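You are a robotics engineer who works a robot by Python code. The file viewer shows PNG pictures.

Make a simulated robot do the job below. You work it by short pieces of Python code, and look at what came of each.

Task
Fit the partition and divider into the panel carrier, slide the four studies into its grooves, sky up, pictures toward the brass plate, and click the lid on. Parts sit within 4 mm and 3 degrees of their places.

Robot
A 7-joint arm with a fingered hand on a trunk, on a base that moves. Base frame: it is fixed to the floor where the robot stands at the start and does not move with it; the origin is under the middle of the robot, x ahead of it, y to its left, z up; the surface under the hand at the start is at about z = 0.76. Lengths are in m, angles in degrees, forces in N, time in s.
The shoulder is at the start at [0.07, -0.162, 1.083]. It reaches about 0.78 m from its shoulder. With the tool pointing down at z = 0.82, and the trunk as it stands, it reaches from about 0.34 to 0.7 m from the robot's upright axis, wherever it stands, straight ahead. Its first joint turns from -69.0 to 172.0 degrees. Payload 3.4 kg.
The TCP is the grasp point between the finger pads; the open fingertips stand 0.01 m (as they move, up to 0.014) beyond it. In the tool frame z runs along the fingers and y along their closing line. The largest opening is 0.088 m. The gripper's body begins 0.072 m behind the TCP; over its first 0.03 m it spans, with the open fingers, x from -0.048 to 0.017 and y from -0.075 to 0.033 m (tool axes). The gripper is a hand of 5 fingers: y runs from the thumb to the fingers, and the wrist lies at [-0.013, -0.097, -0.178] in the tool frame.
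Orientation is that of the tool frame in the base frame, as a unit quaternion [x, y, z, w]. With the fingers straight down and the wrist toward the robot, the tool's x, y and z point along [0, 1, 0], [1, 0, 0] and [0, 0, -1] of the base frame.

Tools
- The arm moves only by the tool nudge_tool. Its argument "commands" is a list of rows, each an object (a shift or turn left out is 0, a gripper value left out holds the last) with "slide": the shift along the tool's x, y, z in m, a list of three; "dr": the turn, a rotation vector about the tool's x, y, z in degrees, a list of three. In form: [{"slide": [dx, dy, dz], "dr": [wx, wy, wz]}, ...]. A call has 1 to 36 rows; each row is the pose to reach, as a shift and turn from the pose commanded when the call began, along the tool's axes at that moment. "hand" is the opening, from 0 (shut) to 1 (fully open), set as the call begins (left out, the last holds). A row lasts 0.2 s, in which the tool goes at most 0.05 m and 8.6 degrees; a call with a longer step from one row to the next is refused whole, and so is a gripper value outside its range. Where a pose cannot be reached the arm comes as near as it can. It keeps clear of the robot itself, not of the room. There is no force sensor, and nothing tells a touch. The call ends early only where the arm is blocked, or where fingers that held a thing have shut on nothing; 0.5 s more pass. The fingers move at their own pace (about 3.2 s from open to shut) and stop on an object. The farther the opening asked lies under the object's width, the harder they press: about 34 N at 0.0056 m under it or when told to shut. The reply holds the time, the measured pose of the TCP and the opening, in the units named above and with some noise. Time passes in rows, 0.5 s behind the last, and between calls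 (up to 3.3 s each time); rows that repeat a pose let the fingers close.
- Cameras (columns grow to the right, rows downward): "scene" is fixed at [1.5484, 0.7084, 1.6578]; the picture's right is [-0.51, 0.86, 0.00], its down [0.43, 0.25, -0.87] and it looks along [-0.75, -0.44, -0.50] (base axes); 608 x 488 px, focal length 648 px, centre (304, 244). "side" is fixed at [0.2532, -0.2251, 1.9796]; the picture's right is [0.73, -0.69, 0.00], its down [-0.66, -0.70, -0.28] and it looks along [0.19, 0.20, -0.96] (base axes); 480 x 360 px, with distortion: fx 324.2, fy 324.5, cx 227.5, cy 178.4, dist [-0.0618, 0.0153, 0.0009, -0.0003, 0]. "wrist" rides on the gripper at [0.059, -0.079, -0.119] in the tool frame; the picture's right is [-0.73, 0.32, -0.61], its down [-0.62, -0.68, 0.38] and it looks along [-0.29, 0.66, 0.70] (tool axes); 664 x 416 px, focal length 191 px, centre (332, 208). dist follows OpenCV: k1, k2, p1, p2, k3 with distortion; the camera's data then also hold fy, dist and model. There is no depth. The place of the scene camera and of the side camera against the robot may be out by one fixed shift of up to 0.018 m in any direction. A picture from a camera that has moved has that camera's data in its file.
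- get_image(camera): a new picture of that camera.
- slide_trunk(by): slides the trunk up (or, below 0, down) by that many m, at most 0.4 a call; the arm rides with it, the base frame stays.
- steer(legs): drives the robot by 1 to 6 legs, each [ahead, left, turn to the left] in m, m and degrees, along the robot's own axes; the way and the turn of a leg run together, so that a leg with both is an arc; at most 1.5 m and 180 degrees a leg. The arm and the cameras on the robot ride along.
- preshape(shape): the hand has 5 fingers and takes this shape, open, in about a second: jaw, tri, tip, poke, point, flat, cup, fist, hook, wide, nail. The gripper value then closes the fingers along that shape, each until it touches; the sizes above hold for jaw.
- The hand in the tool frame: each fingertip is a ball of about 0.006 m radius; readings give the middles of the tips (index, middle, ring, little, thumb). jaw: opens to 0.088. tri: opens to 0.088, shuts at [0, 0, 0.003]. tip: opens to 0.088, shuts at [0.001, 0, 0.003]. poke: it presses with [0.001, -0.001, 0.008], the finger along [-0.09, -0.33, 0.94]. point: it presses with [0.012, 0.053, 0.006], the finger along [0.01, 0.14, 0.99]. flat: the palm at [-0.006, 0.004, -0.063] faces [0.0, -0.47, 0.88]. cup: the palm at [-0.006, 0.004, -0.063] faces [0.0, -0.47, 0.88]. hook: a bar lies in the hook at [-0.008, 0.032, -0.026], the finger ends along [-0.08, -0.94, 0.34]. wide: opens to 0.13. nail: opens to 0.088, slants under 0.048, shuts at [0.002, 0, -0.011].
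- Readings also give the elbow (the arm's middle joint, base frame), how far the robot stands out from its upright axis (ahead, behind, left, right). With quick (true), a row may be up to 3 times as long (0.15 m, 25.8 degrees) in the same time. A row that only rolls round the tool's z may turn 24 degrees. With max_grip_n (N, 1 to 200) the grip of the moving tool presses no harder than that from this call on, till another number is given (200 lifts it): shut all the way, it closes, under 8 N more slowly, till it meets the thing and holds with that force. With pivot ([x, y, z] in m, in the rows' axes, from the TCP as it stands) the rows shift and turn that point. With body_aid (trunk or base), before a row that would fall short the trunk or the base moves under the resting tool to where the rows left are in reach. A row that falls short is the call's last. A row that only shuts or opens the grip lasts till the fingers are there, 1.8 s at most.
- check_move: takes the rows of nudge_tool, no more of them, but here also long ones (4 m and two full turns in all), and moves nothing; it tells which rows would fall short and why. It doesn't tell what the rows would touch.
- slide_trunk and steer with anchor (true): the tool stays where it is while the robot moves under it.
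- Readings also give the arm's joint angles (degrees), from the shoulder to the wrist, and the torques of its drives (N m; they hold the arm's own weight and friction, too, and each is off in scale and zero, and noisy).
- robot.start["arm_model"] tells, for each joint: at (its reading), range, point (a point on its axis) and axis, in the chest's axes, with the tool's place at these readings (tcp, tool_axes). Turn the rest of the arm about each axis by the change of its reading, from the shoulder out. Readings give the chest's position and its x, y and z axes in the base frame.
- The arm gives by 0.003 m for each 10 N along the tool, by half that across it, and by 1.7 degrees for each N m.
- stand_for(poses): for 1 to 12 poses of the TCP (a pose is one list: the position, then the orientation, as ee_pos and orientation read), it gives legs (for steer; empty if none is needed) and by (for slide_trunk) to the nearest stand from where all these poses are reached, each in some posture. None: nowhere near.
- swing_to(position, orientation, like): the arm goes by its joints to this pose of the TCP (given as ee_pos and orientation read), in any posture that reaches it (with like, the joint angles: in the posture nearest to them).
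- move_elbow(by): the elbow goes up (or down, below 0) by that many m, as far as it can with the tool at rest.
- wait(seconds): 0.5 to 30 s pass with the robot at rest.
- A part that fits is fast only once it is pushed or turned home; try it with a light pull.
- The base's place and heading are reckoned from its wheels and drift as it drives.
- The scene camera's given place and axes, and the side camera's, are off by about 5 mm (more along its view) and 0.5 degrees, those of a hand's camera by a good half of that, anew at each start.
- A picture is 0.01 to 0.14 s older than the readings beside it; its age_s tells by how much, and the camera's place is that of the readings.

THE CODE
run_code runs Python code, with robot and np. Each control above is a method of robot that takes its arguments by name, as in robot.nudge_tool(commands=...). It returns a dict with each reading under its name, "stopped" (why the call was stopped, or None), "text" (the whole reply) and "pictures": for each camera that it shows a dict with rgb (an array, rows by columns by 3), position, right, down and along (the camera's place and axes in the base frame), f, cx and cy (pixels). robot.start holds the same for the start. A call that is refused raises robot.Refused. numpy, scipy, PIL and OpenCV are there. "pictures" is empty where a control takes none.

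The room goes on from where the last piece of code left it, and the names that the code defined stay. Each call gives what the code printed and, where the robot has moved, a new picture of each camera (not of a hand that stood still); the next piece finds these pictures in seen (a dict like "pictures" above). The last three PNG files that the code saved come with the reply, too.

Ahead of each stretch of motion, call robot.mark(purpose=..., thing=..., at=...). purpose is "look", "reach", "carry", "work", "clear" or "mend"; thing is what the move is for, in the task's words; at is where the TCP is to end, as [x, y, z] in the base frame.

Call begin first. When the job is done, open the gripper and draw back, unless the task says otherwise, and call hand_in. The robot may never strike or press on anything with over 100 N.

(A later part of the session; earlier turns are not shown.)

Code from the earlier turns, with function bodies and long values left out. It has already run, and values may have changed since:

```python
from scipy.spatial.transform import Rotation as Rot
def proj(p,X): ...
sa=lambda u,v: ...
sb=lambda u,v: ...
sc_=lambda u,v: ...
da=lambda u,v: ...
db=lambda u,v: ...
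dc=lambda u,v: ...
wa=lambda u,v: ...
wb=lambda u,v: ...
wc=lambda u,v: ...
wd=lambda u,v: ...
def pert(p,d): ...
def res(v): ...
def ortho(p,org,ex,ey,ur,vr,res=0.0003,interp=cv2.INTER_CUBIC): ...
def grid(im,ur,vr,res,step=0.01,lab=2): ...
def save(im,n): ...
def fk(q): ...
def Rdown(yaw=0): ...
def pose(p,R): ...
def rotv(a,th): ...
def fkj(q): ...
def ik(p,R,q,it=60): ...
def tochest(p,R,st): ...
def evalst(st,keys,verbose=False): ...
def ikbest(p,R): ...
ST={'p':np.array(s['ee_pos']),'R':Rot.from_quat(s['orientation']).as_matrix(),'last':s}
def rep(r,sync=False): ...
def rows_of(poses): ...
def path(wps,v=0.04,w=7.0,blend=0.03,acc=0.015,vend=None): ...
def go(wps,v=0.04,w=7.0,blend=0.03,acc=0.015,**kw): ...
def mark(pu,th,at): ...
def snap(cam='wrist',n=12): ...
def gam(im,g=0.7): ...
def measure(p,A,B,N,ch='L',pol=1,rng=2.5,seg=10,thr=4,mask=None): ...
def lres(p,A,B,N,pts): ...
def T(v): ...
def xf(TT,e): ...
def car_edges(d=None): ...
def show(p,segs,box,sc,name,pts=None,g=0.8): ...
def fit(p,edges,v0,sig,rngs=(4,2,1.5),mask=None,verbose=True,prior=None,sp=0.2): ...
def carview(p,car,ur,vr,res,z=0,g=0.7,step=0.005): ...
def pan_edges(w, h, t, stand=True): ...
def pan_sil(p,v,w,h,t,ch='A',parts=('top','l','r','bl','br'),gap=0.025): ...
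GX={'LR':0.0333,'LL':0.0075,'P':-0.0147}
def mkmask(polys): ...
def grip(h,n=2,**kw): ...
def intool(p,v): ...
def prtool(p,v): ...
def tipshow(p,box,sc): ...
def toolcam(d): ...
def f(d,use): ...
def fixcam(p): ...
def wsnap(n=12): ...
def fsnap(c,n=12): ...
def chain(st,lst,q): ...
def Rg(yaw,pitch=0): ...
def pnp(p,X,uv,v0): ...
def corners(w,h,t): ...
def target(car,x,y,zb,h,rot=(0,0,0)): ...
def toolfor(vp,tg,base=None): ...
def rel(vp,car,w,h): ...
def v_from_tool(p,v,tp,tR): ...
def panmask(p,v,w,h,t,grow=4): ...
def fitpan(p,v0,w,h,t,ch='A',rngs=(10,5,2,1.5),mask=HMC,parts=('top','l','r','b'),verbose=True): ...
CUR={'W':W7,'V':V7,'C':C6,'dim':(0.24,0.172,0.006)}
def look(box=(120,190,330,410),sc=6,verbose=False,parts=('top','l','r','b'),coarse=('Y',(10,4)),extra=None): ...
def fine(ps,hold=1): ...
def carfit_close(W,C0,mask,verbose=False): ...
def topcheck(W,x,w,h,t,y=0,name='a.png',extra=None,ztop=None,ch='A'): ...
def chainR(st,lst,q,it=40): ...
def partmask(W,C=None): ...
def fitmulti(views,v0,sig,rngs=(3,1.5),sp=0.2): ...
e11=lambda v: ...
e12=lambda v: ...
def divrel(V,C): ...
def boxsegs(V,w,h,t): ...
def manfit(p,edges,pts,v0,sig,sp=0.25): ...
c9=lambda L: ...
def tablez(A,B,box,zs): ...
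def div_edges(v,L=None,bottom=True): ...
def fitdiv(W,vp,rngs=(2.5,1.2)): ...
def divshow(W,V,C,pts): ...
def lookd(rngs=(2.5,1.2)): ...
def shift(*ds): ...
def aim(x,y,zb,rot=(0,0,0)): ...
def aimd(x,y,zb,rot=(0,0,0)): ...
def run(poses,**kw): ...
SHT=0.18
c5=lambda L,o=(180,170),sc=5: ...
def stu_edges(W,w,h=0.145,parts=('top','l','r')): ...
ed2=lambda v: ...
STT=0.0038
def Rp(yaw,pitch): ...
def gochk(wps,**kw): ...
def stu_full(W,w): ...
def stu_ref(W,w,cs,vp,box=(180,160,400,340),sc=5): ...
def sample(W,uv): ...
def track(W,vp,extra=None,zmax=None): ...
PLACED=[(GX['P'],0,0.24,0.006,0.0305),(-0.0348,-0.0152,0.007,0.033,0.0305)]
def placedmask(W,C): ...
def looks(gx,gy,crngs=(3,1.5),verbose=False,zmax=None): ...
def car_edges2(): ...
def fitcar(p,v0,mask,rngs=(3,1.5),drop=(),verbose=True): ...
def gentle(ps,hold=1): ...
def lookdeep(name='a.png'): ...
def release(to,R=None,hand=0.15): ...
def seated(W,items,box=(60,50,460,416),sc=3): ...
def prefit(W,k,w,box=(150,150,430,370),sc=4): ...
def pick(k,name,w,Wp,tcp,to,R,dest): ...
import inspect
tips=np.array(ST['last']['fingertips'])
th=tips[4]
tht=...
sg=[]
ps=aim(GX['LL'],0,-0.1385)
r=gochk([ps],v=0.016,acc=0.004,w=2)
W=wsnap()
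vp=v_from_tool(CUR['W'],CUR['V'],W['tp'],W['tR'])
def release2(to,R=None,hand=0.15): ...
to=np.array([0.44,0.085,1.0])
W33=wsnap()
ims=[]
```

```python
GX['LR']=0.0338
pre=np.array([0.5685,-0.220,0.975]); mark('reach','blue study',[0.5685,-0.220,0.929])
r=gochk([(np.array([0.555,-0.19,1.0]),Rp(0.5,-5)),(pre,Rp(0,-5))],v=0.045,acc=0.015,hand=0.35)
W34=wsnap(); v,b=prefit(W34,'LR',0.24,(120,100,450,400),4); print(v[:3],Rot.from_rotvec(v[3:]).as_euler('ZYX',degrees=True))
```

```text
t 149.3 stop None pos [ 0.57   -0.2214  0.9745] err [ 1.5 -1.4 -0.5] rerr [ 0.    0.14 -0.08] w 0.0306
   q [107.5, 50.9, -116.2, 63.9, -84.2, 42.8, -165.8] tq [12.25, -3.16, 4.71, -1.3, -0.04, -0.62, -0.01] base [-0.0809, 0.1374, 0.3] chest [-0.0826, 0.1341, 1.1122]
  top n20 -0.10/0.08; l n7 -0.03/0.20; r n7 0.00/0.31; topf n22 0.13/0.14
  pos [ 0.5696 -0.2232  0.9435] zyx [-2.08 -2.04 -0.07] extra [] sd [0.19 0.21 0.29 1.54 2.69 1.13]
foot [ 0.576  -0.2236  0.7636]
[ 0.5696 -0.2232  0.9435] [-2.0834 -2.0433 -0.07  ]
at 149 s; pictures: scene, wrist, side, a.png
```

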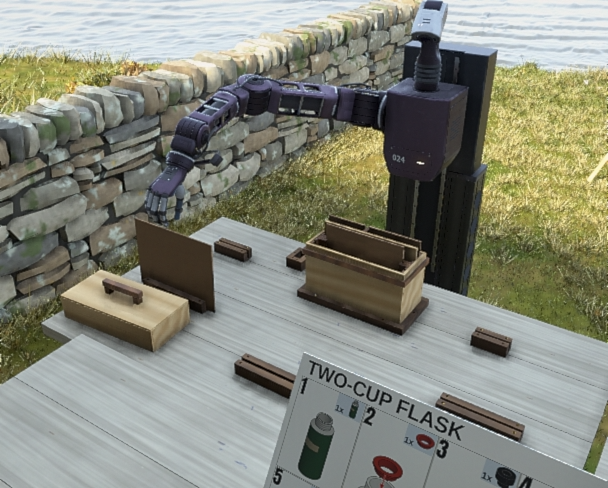

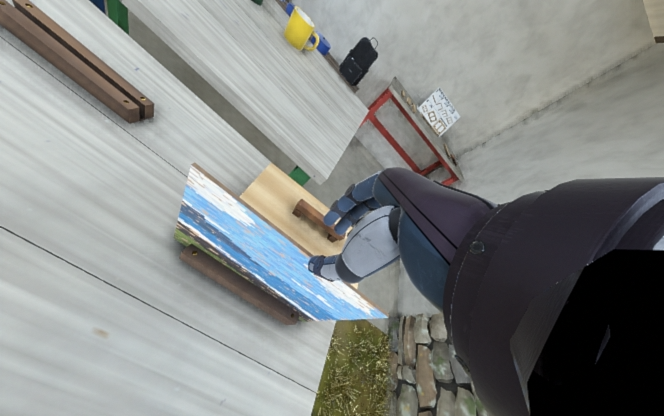

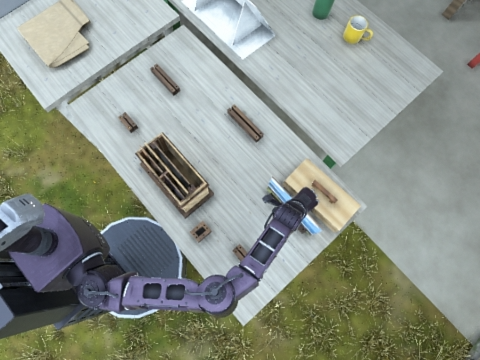

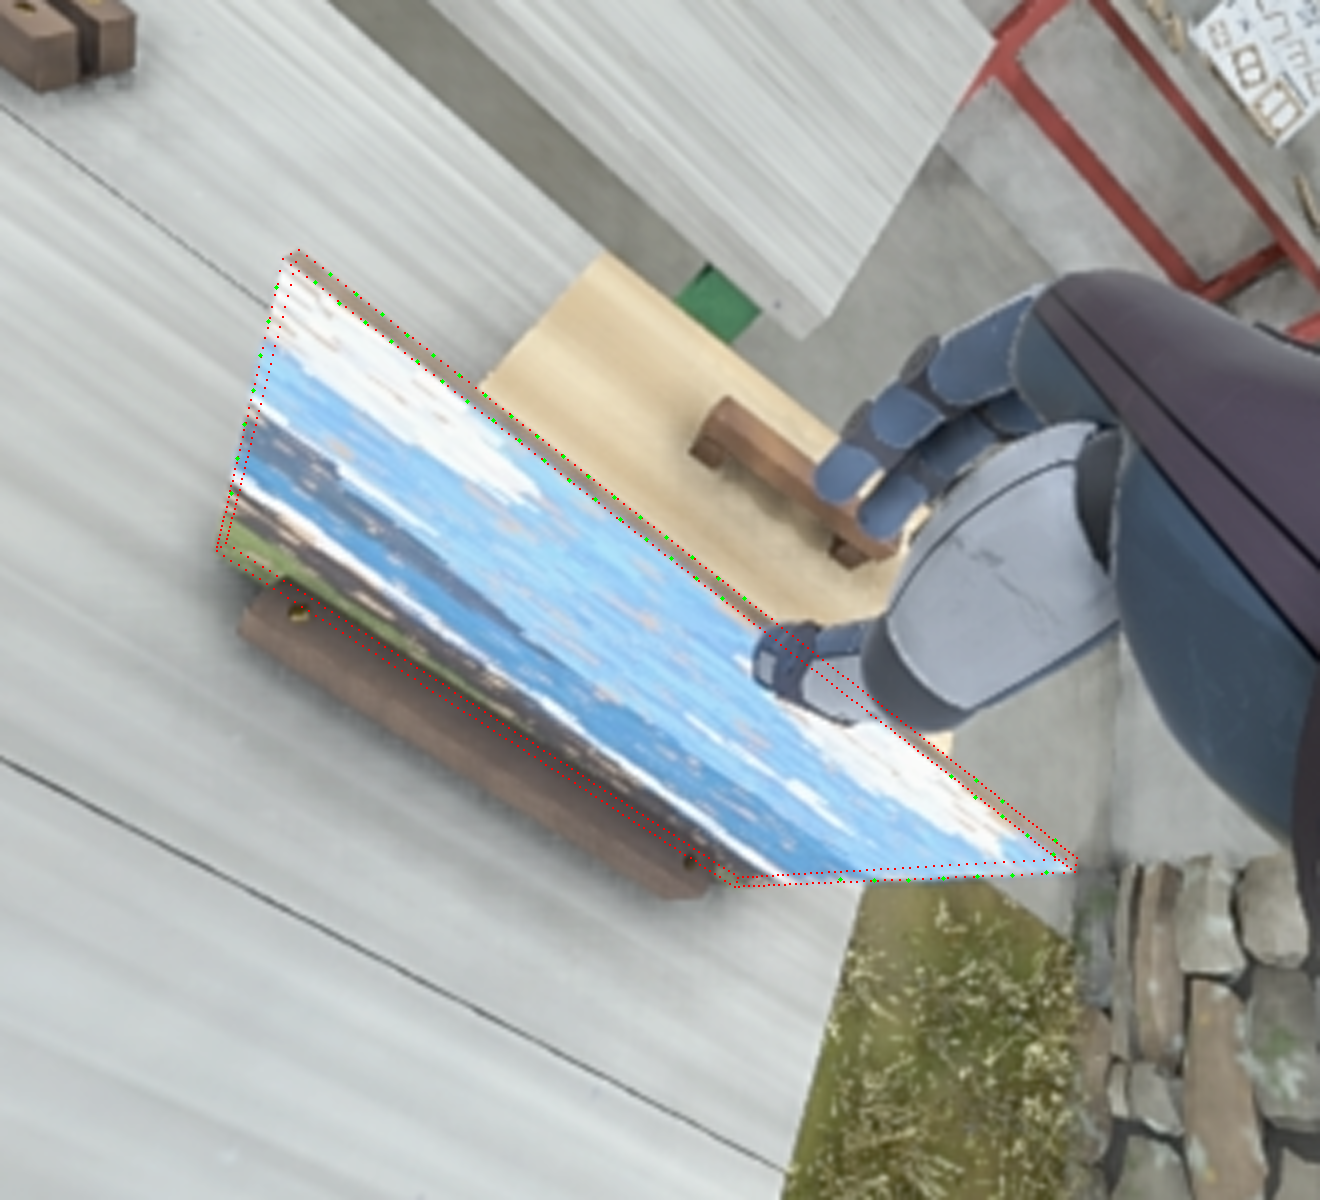

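```python
tcp=np.array([0.5725,-0.2213,0.9295]); to=np.array([0.395,0.166,1.120])
W35,vp=pick('LR','blue study',0.24,W34,tcp,to,Rp(9,-5),[0.383,0.167,0.936])
```

```text
t 151.0 stop None pos [ 0.5731 -0.2208  0.9292] err [ 0.6  0.5 -0.3] rerr [0.03 0.38 0.06] w 0.0306
   q [101.3, 50.3, -115.4, 61.9, -83.8, 37.7, -167.8] tq [13.02, -2.04, 4.48, -1.43, -0.08, -0.51, 0.03] base [-0.0809, 0.1374, 0.3] chest [-0.0825, 0.1341, 1.1122]
t 153.3 stop None pos [ 0.5728 -0.2209  0.9288] err [ 0.3  0.4 -0.7] rerr [0.01 0.38 0.46] w 0.0001
   q [101.3, 50.3, -115.3, 61.9, -83.6, 37.8, -168.5] tq [13.0, -1.51, 5.06, -1.38, 0.18, -0.62, 0.25] base [-0.0809, 0.1374, 0.3] chest [-0.0824, 0.1339, 1.1122]
   tips [[0.0046, 0.0035, 0.003], [-0.0089, 0.0035, 0.0032], [-0.0231, 0.0032, 0.0002], [-0.0369, 0.0028, -0.0097], [0.0002, -0.0059, 0.0022]]
  track ncc 0.983
  in hand (x fwd,y left,z up) mm [ 1.34 -0.92 14.45] deg [-0.26  3.81 -3.84]
[ 0.5726 -0.2222  0.9432] [-2.348  -0.8161 -0.0872]
t 158.0 stop None pos [0.394  0.1659 1.121 ] err [-1.  -0.1  1. ] rerr [-0.07 -0.04  0.01] w 0.0001
   q [135.5, 20.9, -108.1, 107.9, -91.4, 67.0, -100.0] tq [10.36, 0.74, 4.23, -3.07, -0.63, -0.23, 0.01] base [-0.0809, 0.1374, 0.3] chest [-0.0832, 0.136, 1.1141]
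[[0.005, 0.0067, 0.0035], [-0.01, 0.0027, 0.0031], [-0.0225, -0.0002, -0.0016], [-0.0353, -0.0008, -0.0112], [0.0025, -0.0028, 0.0027]]
at 158 s; pictures: scene, wrist, side, a.png
```

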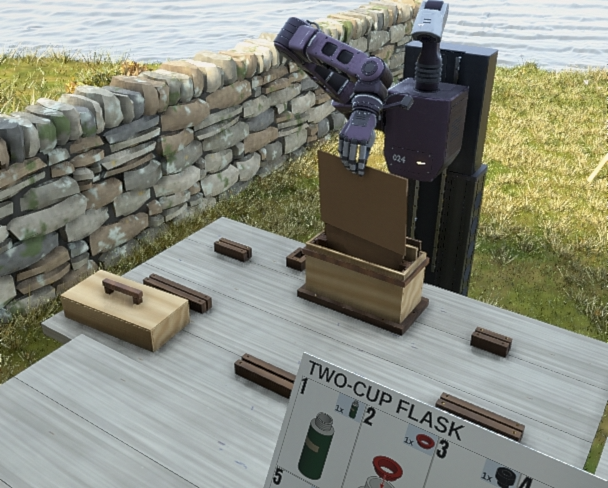

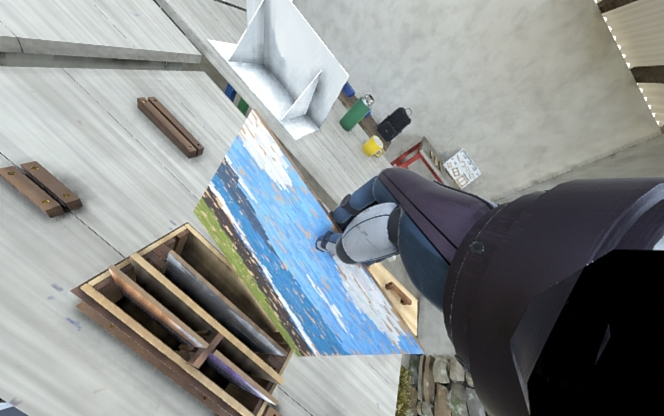

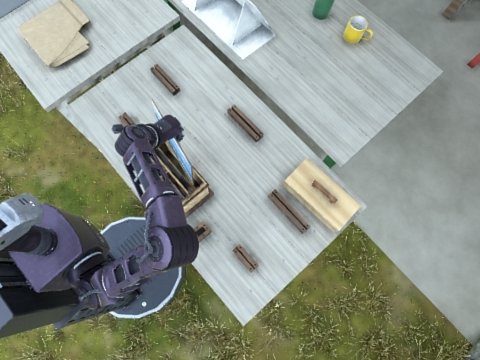

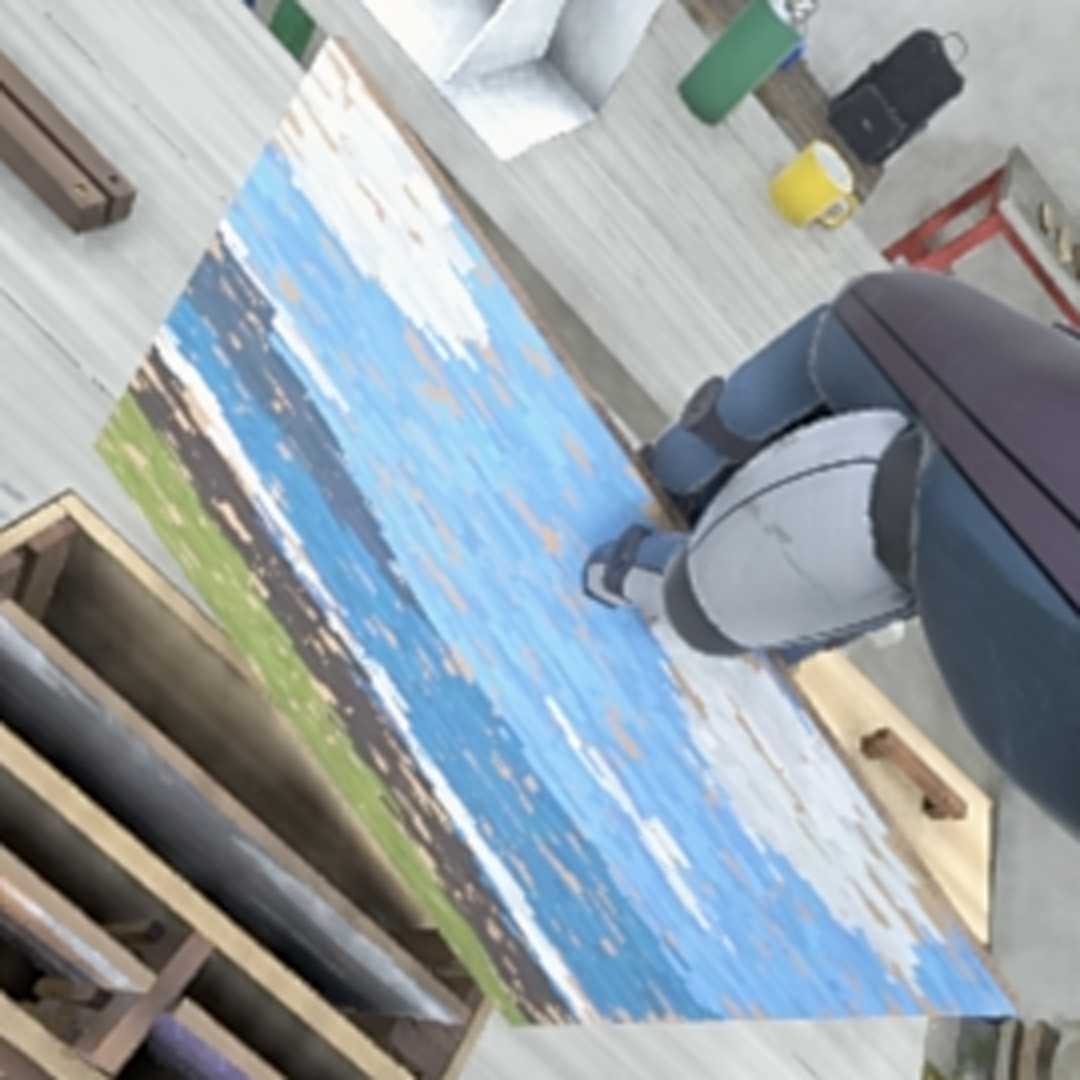

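```python
v=stu_ref(W35,0.24,c5([(330,38),(95,445),(510,1024),(1010,1015)],(170,100),4),vp,(170,100,440,370),4)
import shutil; shutil.copy('b.png','c.png')
looks(GX['LR'],0)
```

```text
pnp rms 0.21
  top n16 -0.04/0.27; l n13 -0.01/0.23; r n14 -0.06/0.19; b n19 -0.01/0.26; topf n28 0.02/0.15
  pos [0.399  0.1664 1.1356] zyx [-12.09   4.52   0.49] extra [] sd [0.1  0.17 0.07 0.9  0.57 1.07]
  in hand (x fwd,y left,z up) mm [ 5.6  -0.53 13.95] deg [  0.42   9.34 -21.19]
  track ncc 1.0
  in hand (x fwd,y left,z up) mm [ 5.6  -0.53 13.95] deg [  0.42   9.34 -21.19]
  in carrier mm: bl [ 57.33 123.98  48.07] br [  14.3  -112.12   46.01] top [ 49.44   1.88 226.48] deg [  0.9    4.45 -10.3 ]
  car [0.3494 0.1661 0.9091] [-0.    0.02 -1.81]
at 158 s; pictures: c.png, a.png, b.png
```

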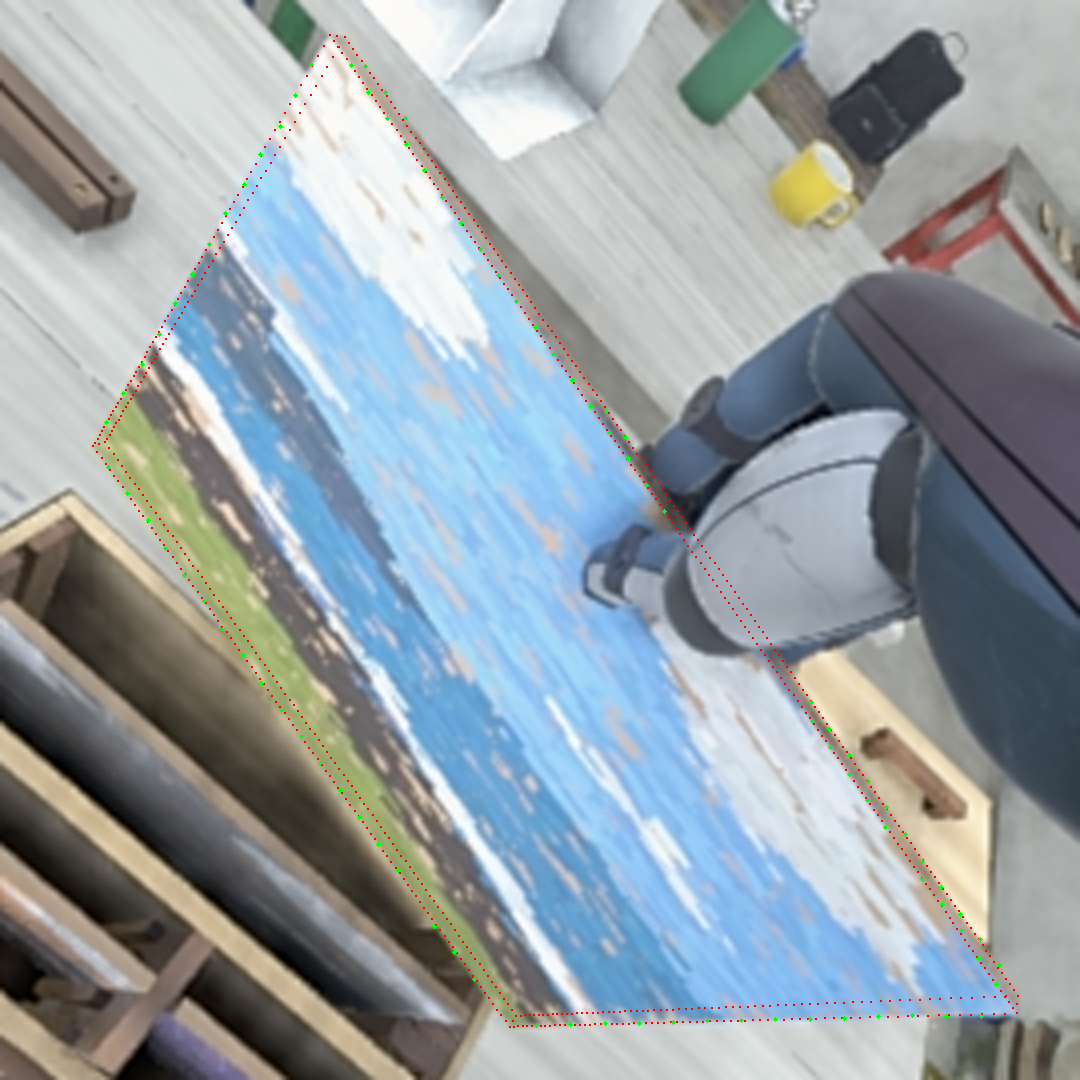

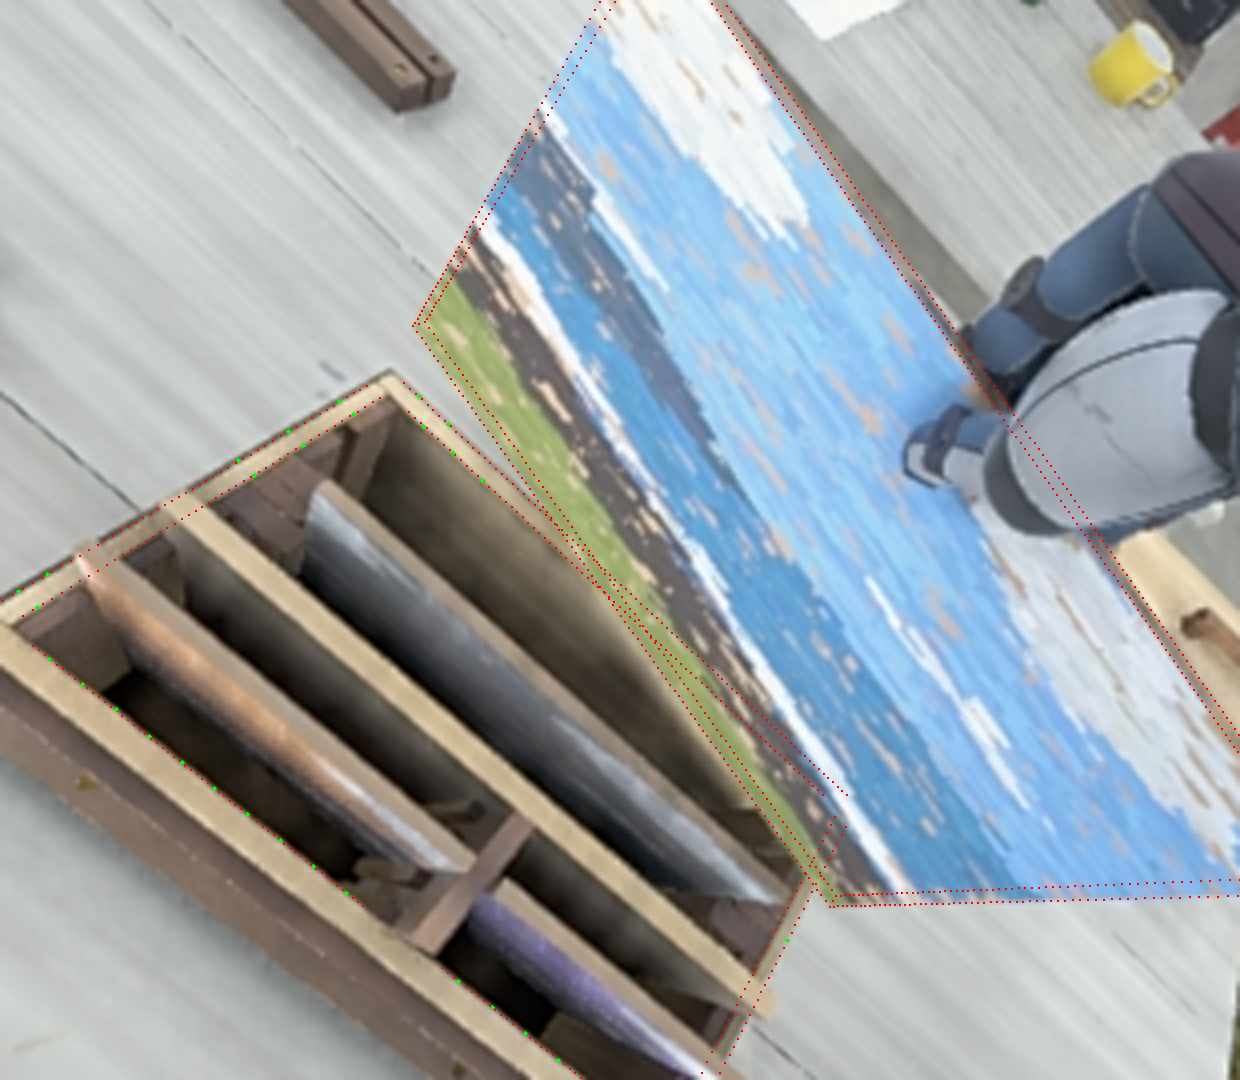

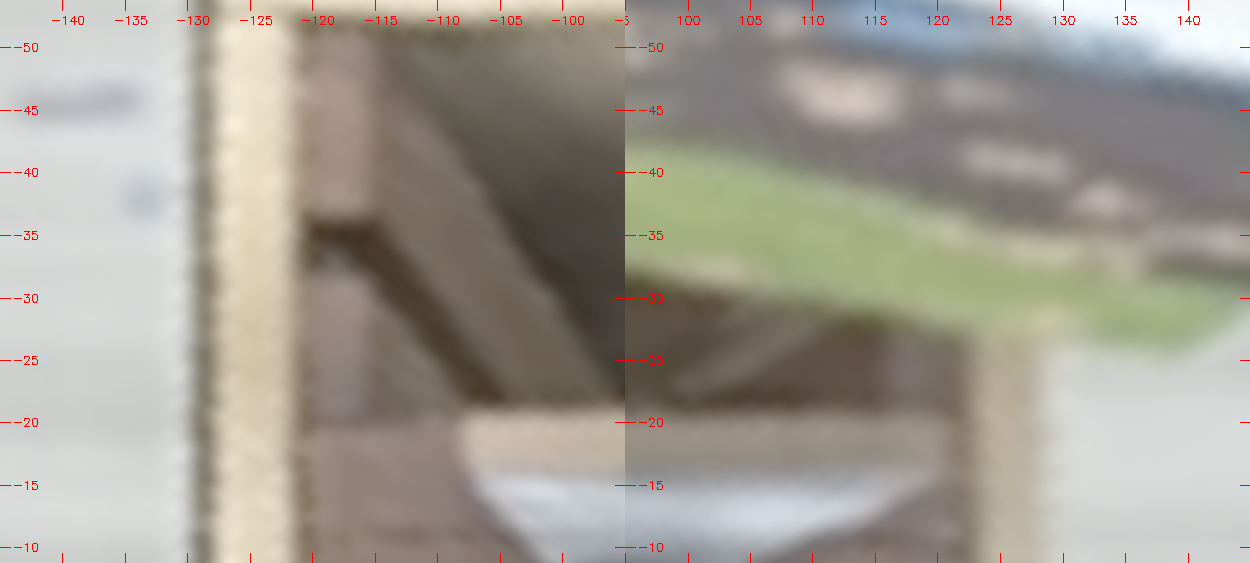

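```python
ps=aim(GX['LR'],0,0.006); pe=aim(GX['LR'],0,-0.137)
cm=robot.check_move(commands=rows_of(path([ps,pe],v=0.02,w=3))); print(cm['text'][:400])
assert 'every row' in cm['text']
pl=path([aim(GX['LR'],0,0.02),ps],v=0.014,w=2.5,acc=0.005,blend=0.01); r=run(pl+[pl[-1]]); print(r['fingertips'])
looks(GX['LR'],0)
```

```text
every row is in reach
fingertips at the last pose, as now bent (base frame): [[0.387, 0.171, 0.934], [0.388, 0.155, 0.935], [0.388, 0.142, 0.939], [0.39, 0.13, 0.949], [0.378, 0.165, 0.934]]
t 160.0 stop None pos [0.3801 0.1633 1.0791] err [-0.5039 -0.4188 -0.1978] rerr [ 0.11  0.28 -0.28] w 0.0001
   q [133.0, 24.8, -110.9, 119.5, -104.0, 60.1, -97.3] tq [10.28, -0.63, 4.52, -2.94, -0.64, -0.05, 0.02] base [-0.0809, 0.1374, 0.3] chest [-0.0832, 0.1358, 1.1137]
[[0.005, 0.0067, 0.0035], [-0.0093, 0.0036, 0.0037], [-0.0219, 0.0014, 0.0001], [-0.0353, -0.0008, -0.0112], [0.0025, -0.0028, 0.0027]]
  track ncc 0.971
  in hand (x fwd,y left,z up) mm [ 5.72 -0.85 13.86] deg [  1.39  10.01 -19.9 ]
  in carrier mm: bl [ 28.52 120.71   7.44] br [  33.51 -119.21    3.96] top [ 34.49  -1.79 185.65] deg [0.82 1.1  1.2 ]
  car [0.3494 0.1674 0.9082] [ 0.02 -0.   -1.9 ]
at 160 s; pictures: scene, wrist, side, a.png, b.png
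```

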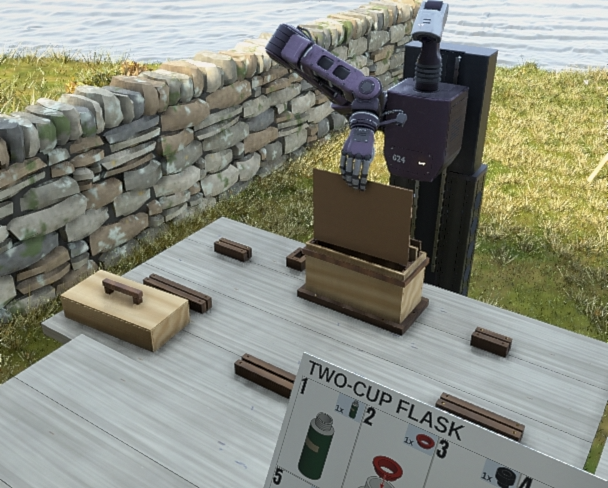

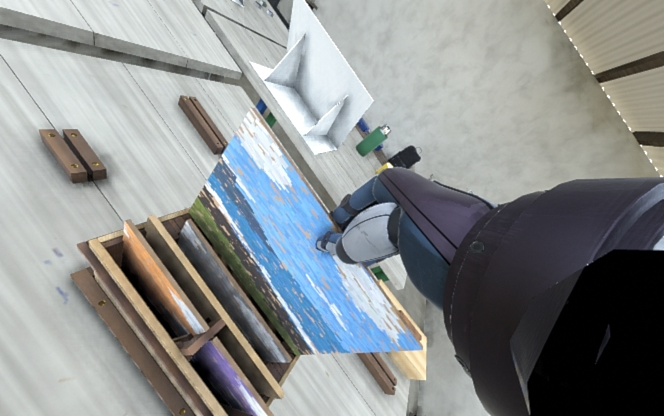

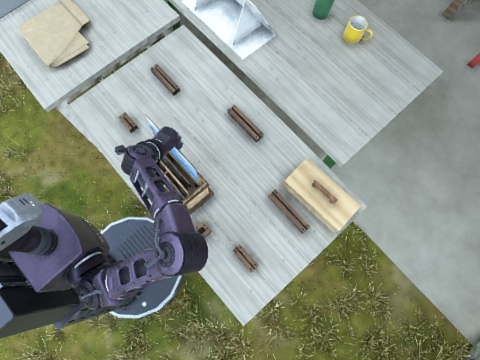

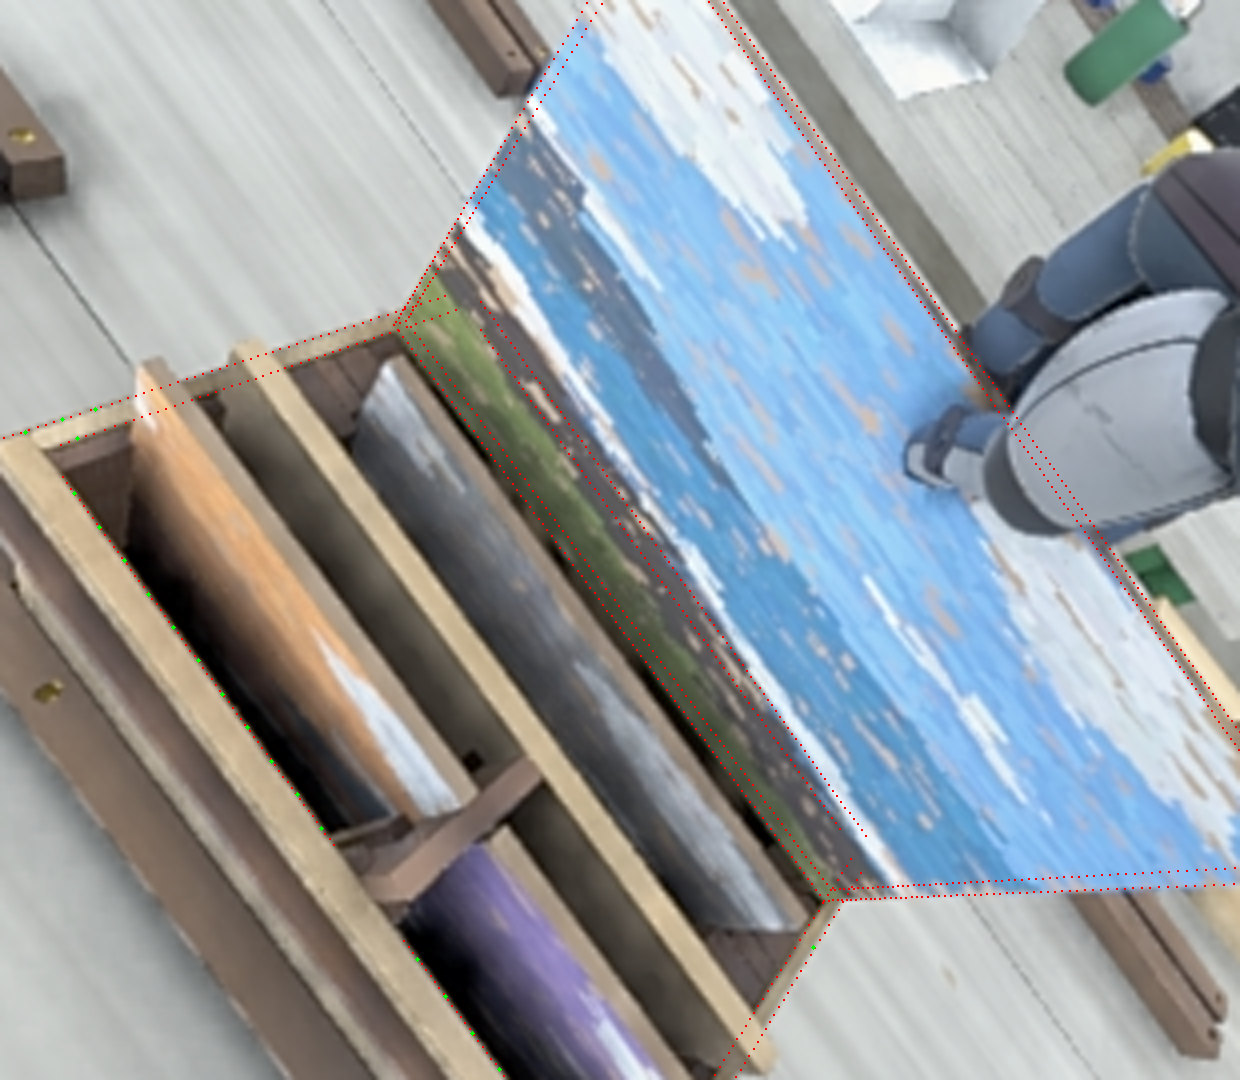

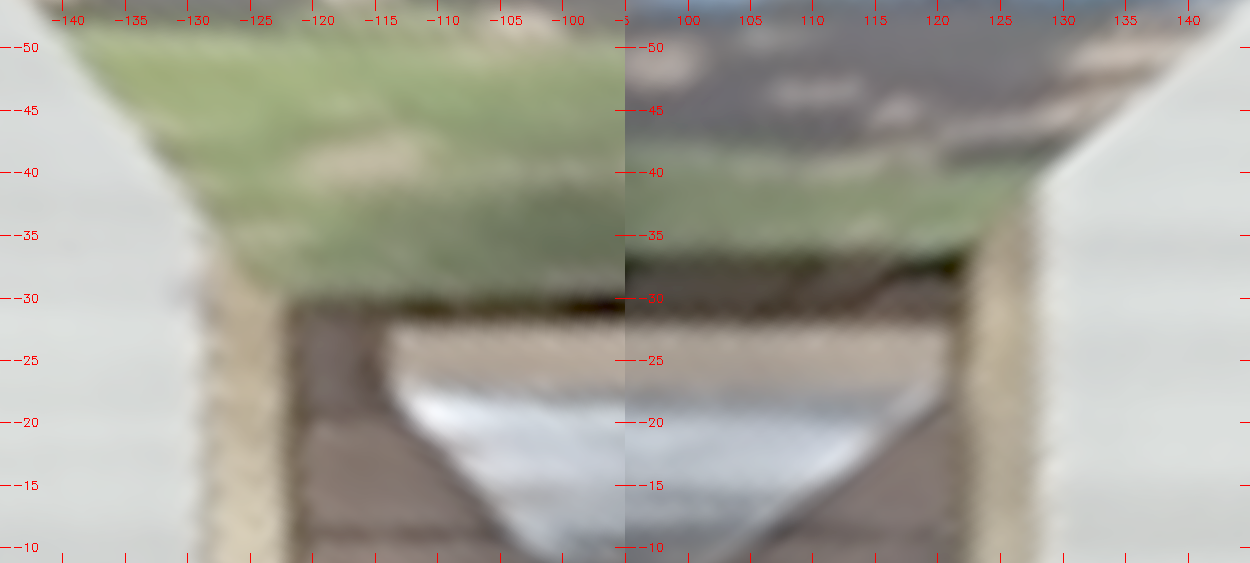

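```python
ps=aim(GX['LR'],0,0.002,(0.1,0.1,0.15))
pl=path([ps],v=0.004,w=1.0,acc=0.003); r=run(pl+[pl[-1]]); print(len(pl),r['fingertips'])
looks(GX['LR'],0)
```

```text
t 160.9 stop None pos [0.3808 0.1655 1.0767] err [0.2763 0.3767 1.0951] rerr [-0.15  0.33  0.11] w 0.0001
   q [133.0, 23.7, -111.3, 119.9, -105.4, 61.2, -95.4] tq [11.03, -0.26, 4.56, -2.68, -0.55, 0.03, 0.09] base [-0.0809, 0.1374, 0.3] chest [-0.0831, 0.136, 1.1137]
3 [[0.005, 0.0067, 0.0035], [-0.0093, 0.0036, 0.0037], [-0.0219, 0.0014, 0.0001], [-0.0353, -0.0008, -0.0112], [0.0025, -0.0028, 0.0027]]
  track ncc 0.972
  in hand (x fwd,y left,z up) mm [ 5.74 -0.85 13.85] deg [  1.36  10.08 -19.89]
  in carrier mm: bl [ 33.   120.07   2.17] br [  34.89 -119.93    2.7 ] top [ 34.76   0.47 182.44] deg [-0.13  0.26  0.45]
  car [0.349  0.1663 0.9082] [ 0.02 -0.   -1.84]
at 161 s; pictures: scene, wrist, side, a.png, b.png
```

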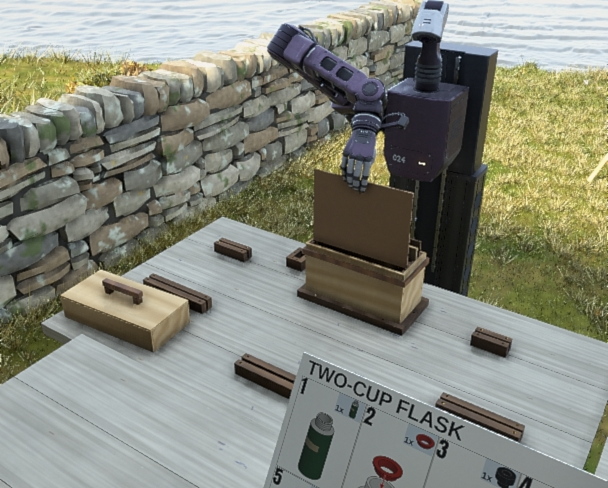

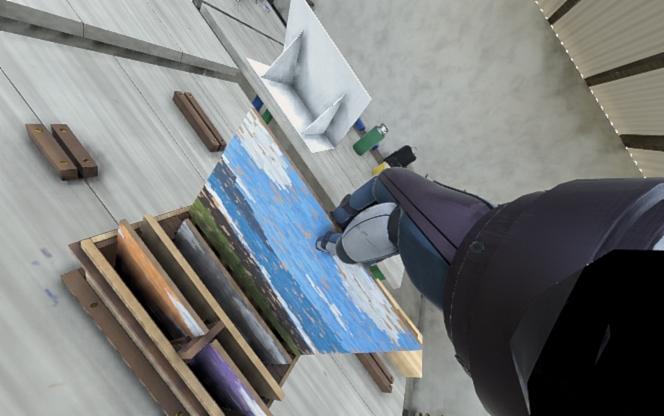

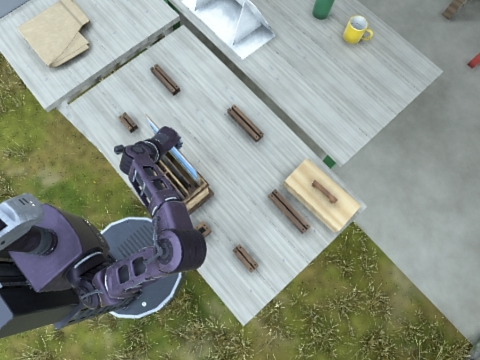

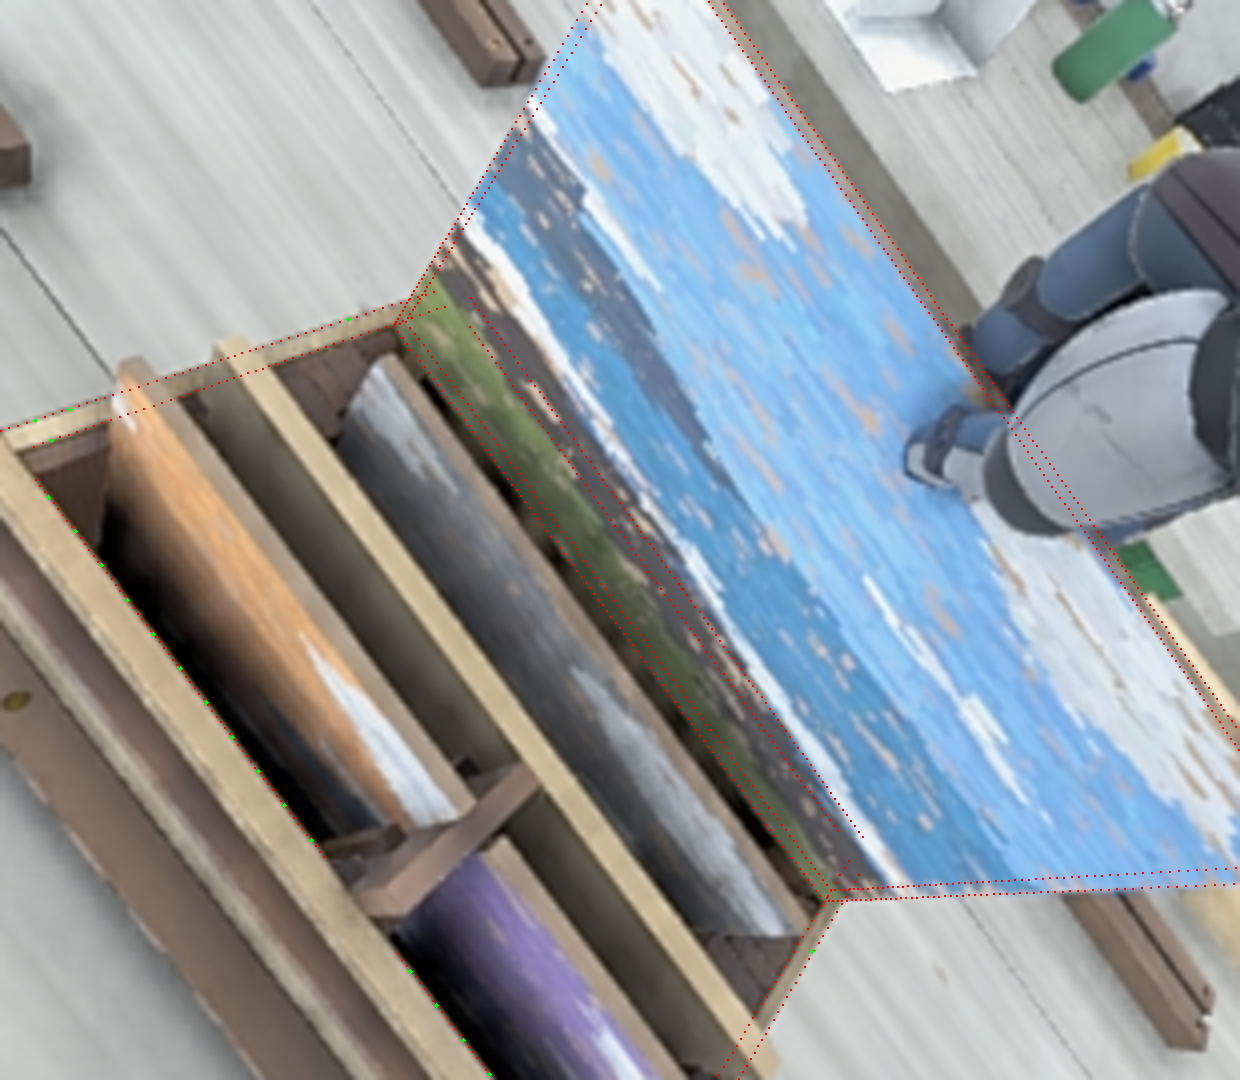

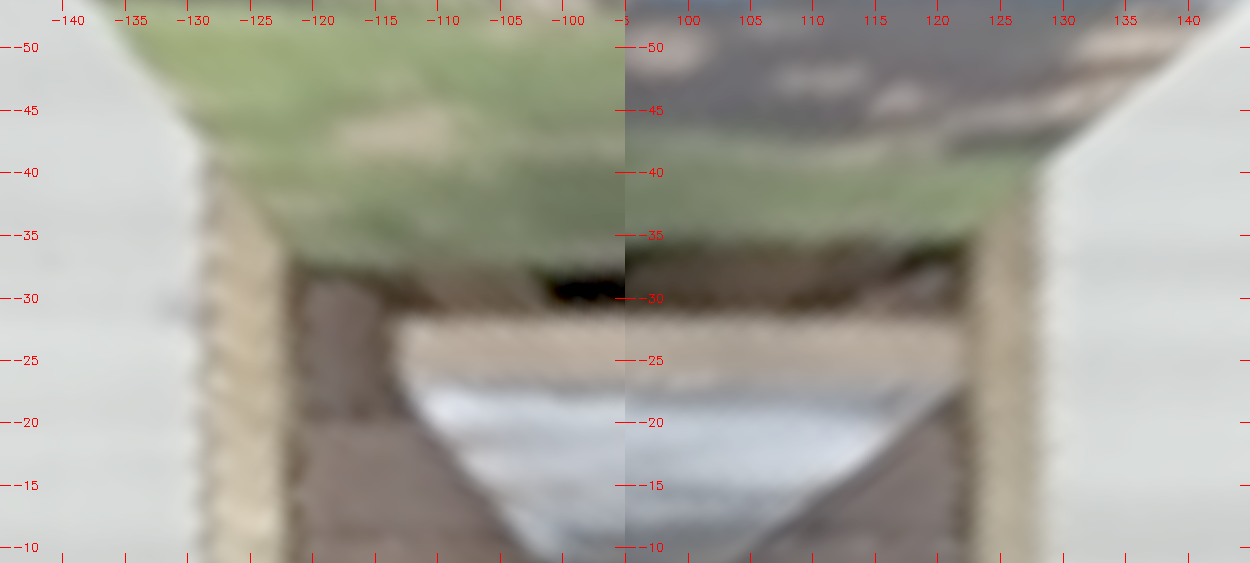

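```python
pl=[aim(0.0339,0.0,z,(-0.1,0.2,0.1)) for z in (0.0,-0.0025,-0.005)]
r=run(pl); print(r['fingertips'])
looks(GX['LR'],0,zmax=0.17)
```

```text
t 161.8 stop None pos [0.3811 0.1646 1.0702] err [ 0.7946 -0.4483  2.0392] rerr [ 0.26  0.12 -0.08] w 0.0001
   q [132.3, 23.5, -111.7, 121.0, -107.7, 61.5, -92.8] tq [10.14, -0.28, 4.25, -3.15, -0.68, -0.01, 0.07] base [-0.0809, 0.1374, 0.3] chest [-0.0832, 0.1359, 1.1137]
[[0.005, 0.0067, 0.0035], [-0.0093, 0.0036, 0.0037], [-0.0219, 0.0014, 0.0001], [-0.0353, -0.0008, -0.0112], [0.0025, -0.0028, 0.0027]]
  track ncc 0.963
  in hand (x fwd,y left,z up) mm [ 5.78 -0.86 13.83] deg [  1.42  10.14 -19.91]
  in carrier mm: bl [ 33.99 120.96  -3.56] br [  33.96 -119.04   -5.01] top [ 34.    -0.13 175.72] deg [ 0.35  0.01 -0.01]
  car [0.3496 0.1666 0.9087] [-0.    0.01 -1.9 ]
at 162 s; pictures: scene, wrist, side, a.png, b.png
```

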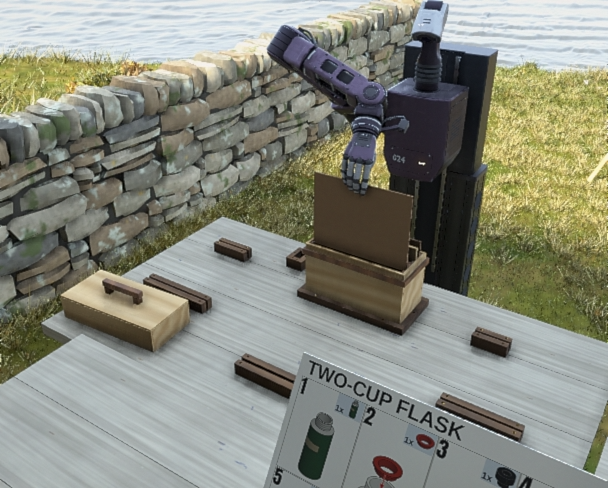

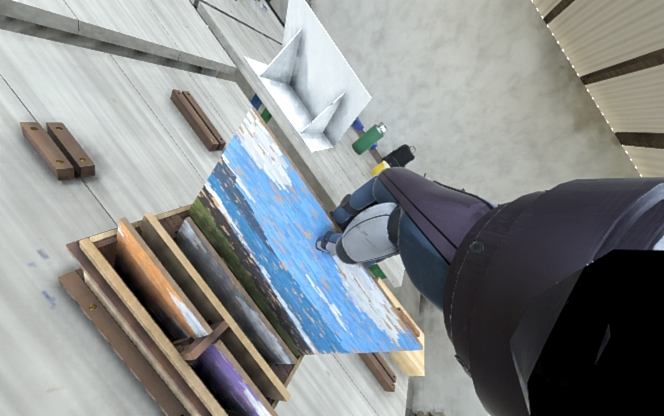

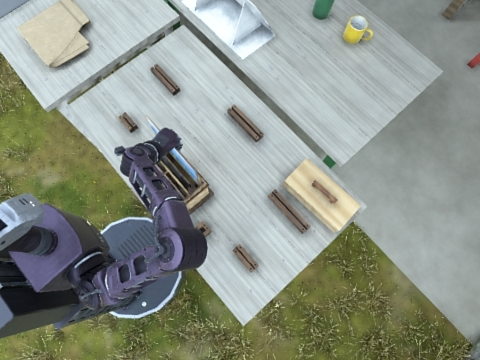

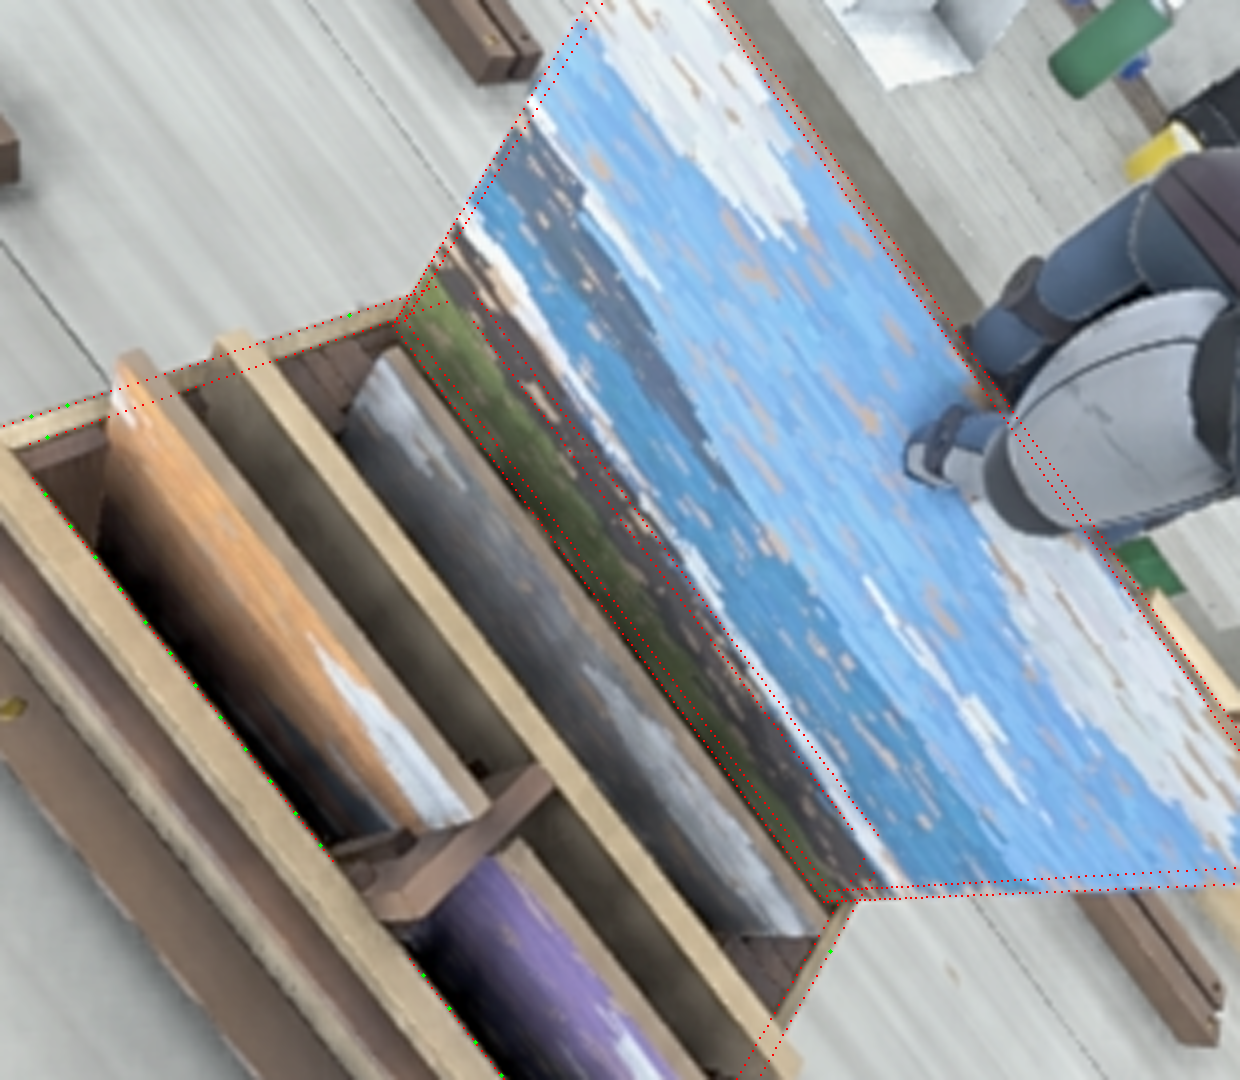

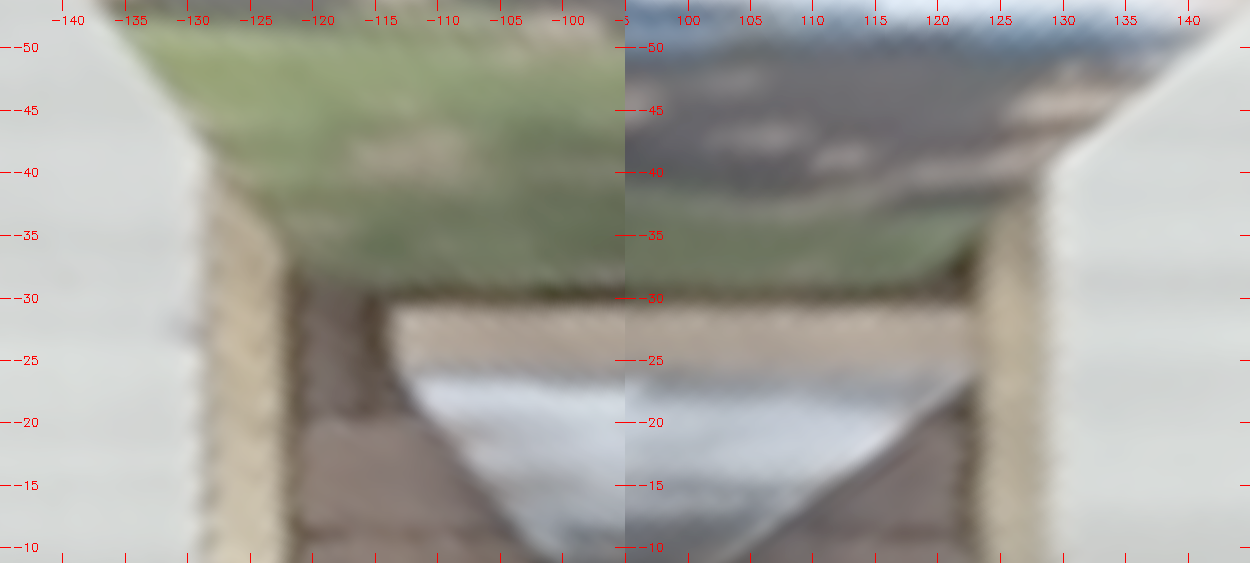

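```python
mark('work','blue study',aim(0.0339,0,-0.137)[0])
pl=[aim(0.0339,0.0003,z,(0.2,0.0,0.0)) for z in (-0.006,-0.008,-0.0105)]
r=run(pl); print(r['fingertips'])
looks(GX['LR'],0,zmax=0.16)
```

```text
t 162.7 stop None pos [0.3806 0.1658 1.0634] err [0.4198 0.9975 1.4517] rerr [ 0.05 -0.18 -0.19] w 0.0001
   q [131.7, 23.0, -112.1, 121.5, -109.0, 61.8, -91.7] tq [10.34, -0.15, 4.26, -2.62, -0.7, 0.04, 0.05] base [-0.0809, 0.1374, 0.3] chest [-0.0832, 0.1359, 1.1137]
[[0.005, 0.0067, 0.0035], [-0.0093, 0.0036, 0.0037], [-0.0229, -0.0007, 0.0], [-0.0353, -0.0008, -0.0112], [0.0025, -0.0028, 0.0027]]
  track ncc 0.965
  in hand (x fwd,y left,z up) mm [ 5.81 -0.85 13.82] deg [  1.49  10.22 -19.87]
  in carrier mm: bl [ 34.46 120.73 -11.17] br [  34.31 -119.27  -11.22] top [ 33.71   0.7  168.8 ] deg [ 0.01 -0.21 -0.04]
  car [0.35   0.167  0.9088] [-0.    0.   -1.94]
at 163 s; pictures: scene, wrist, side, a.png, b.png
```

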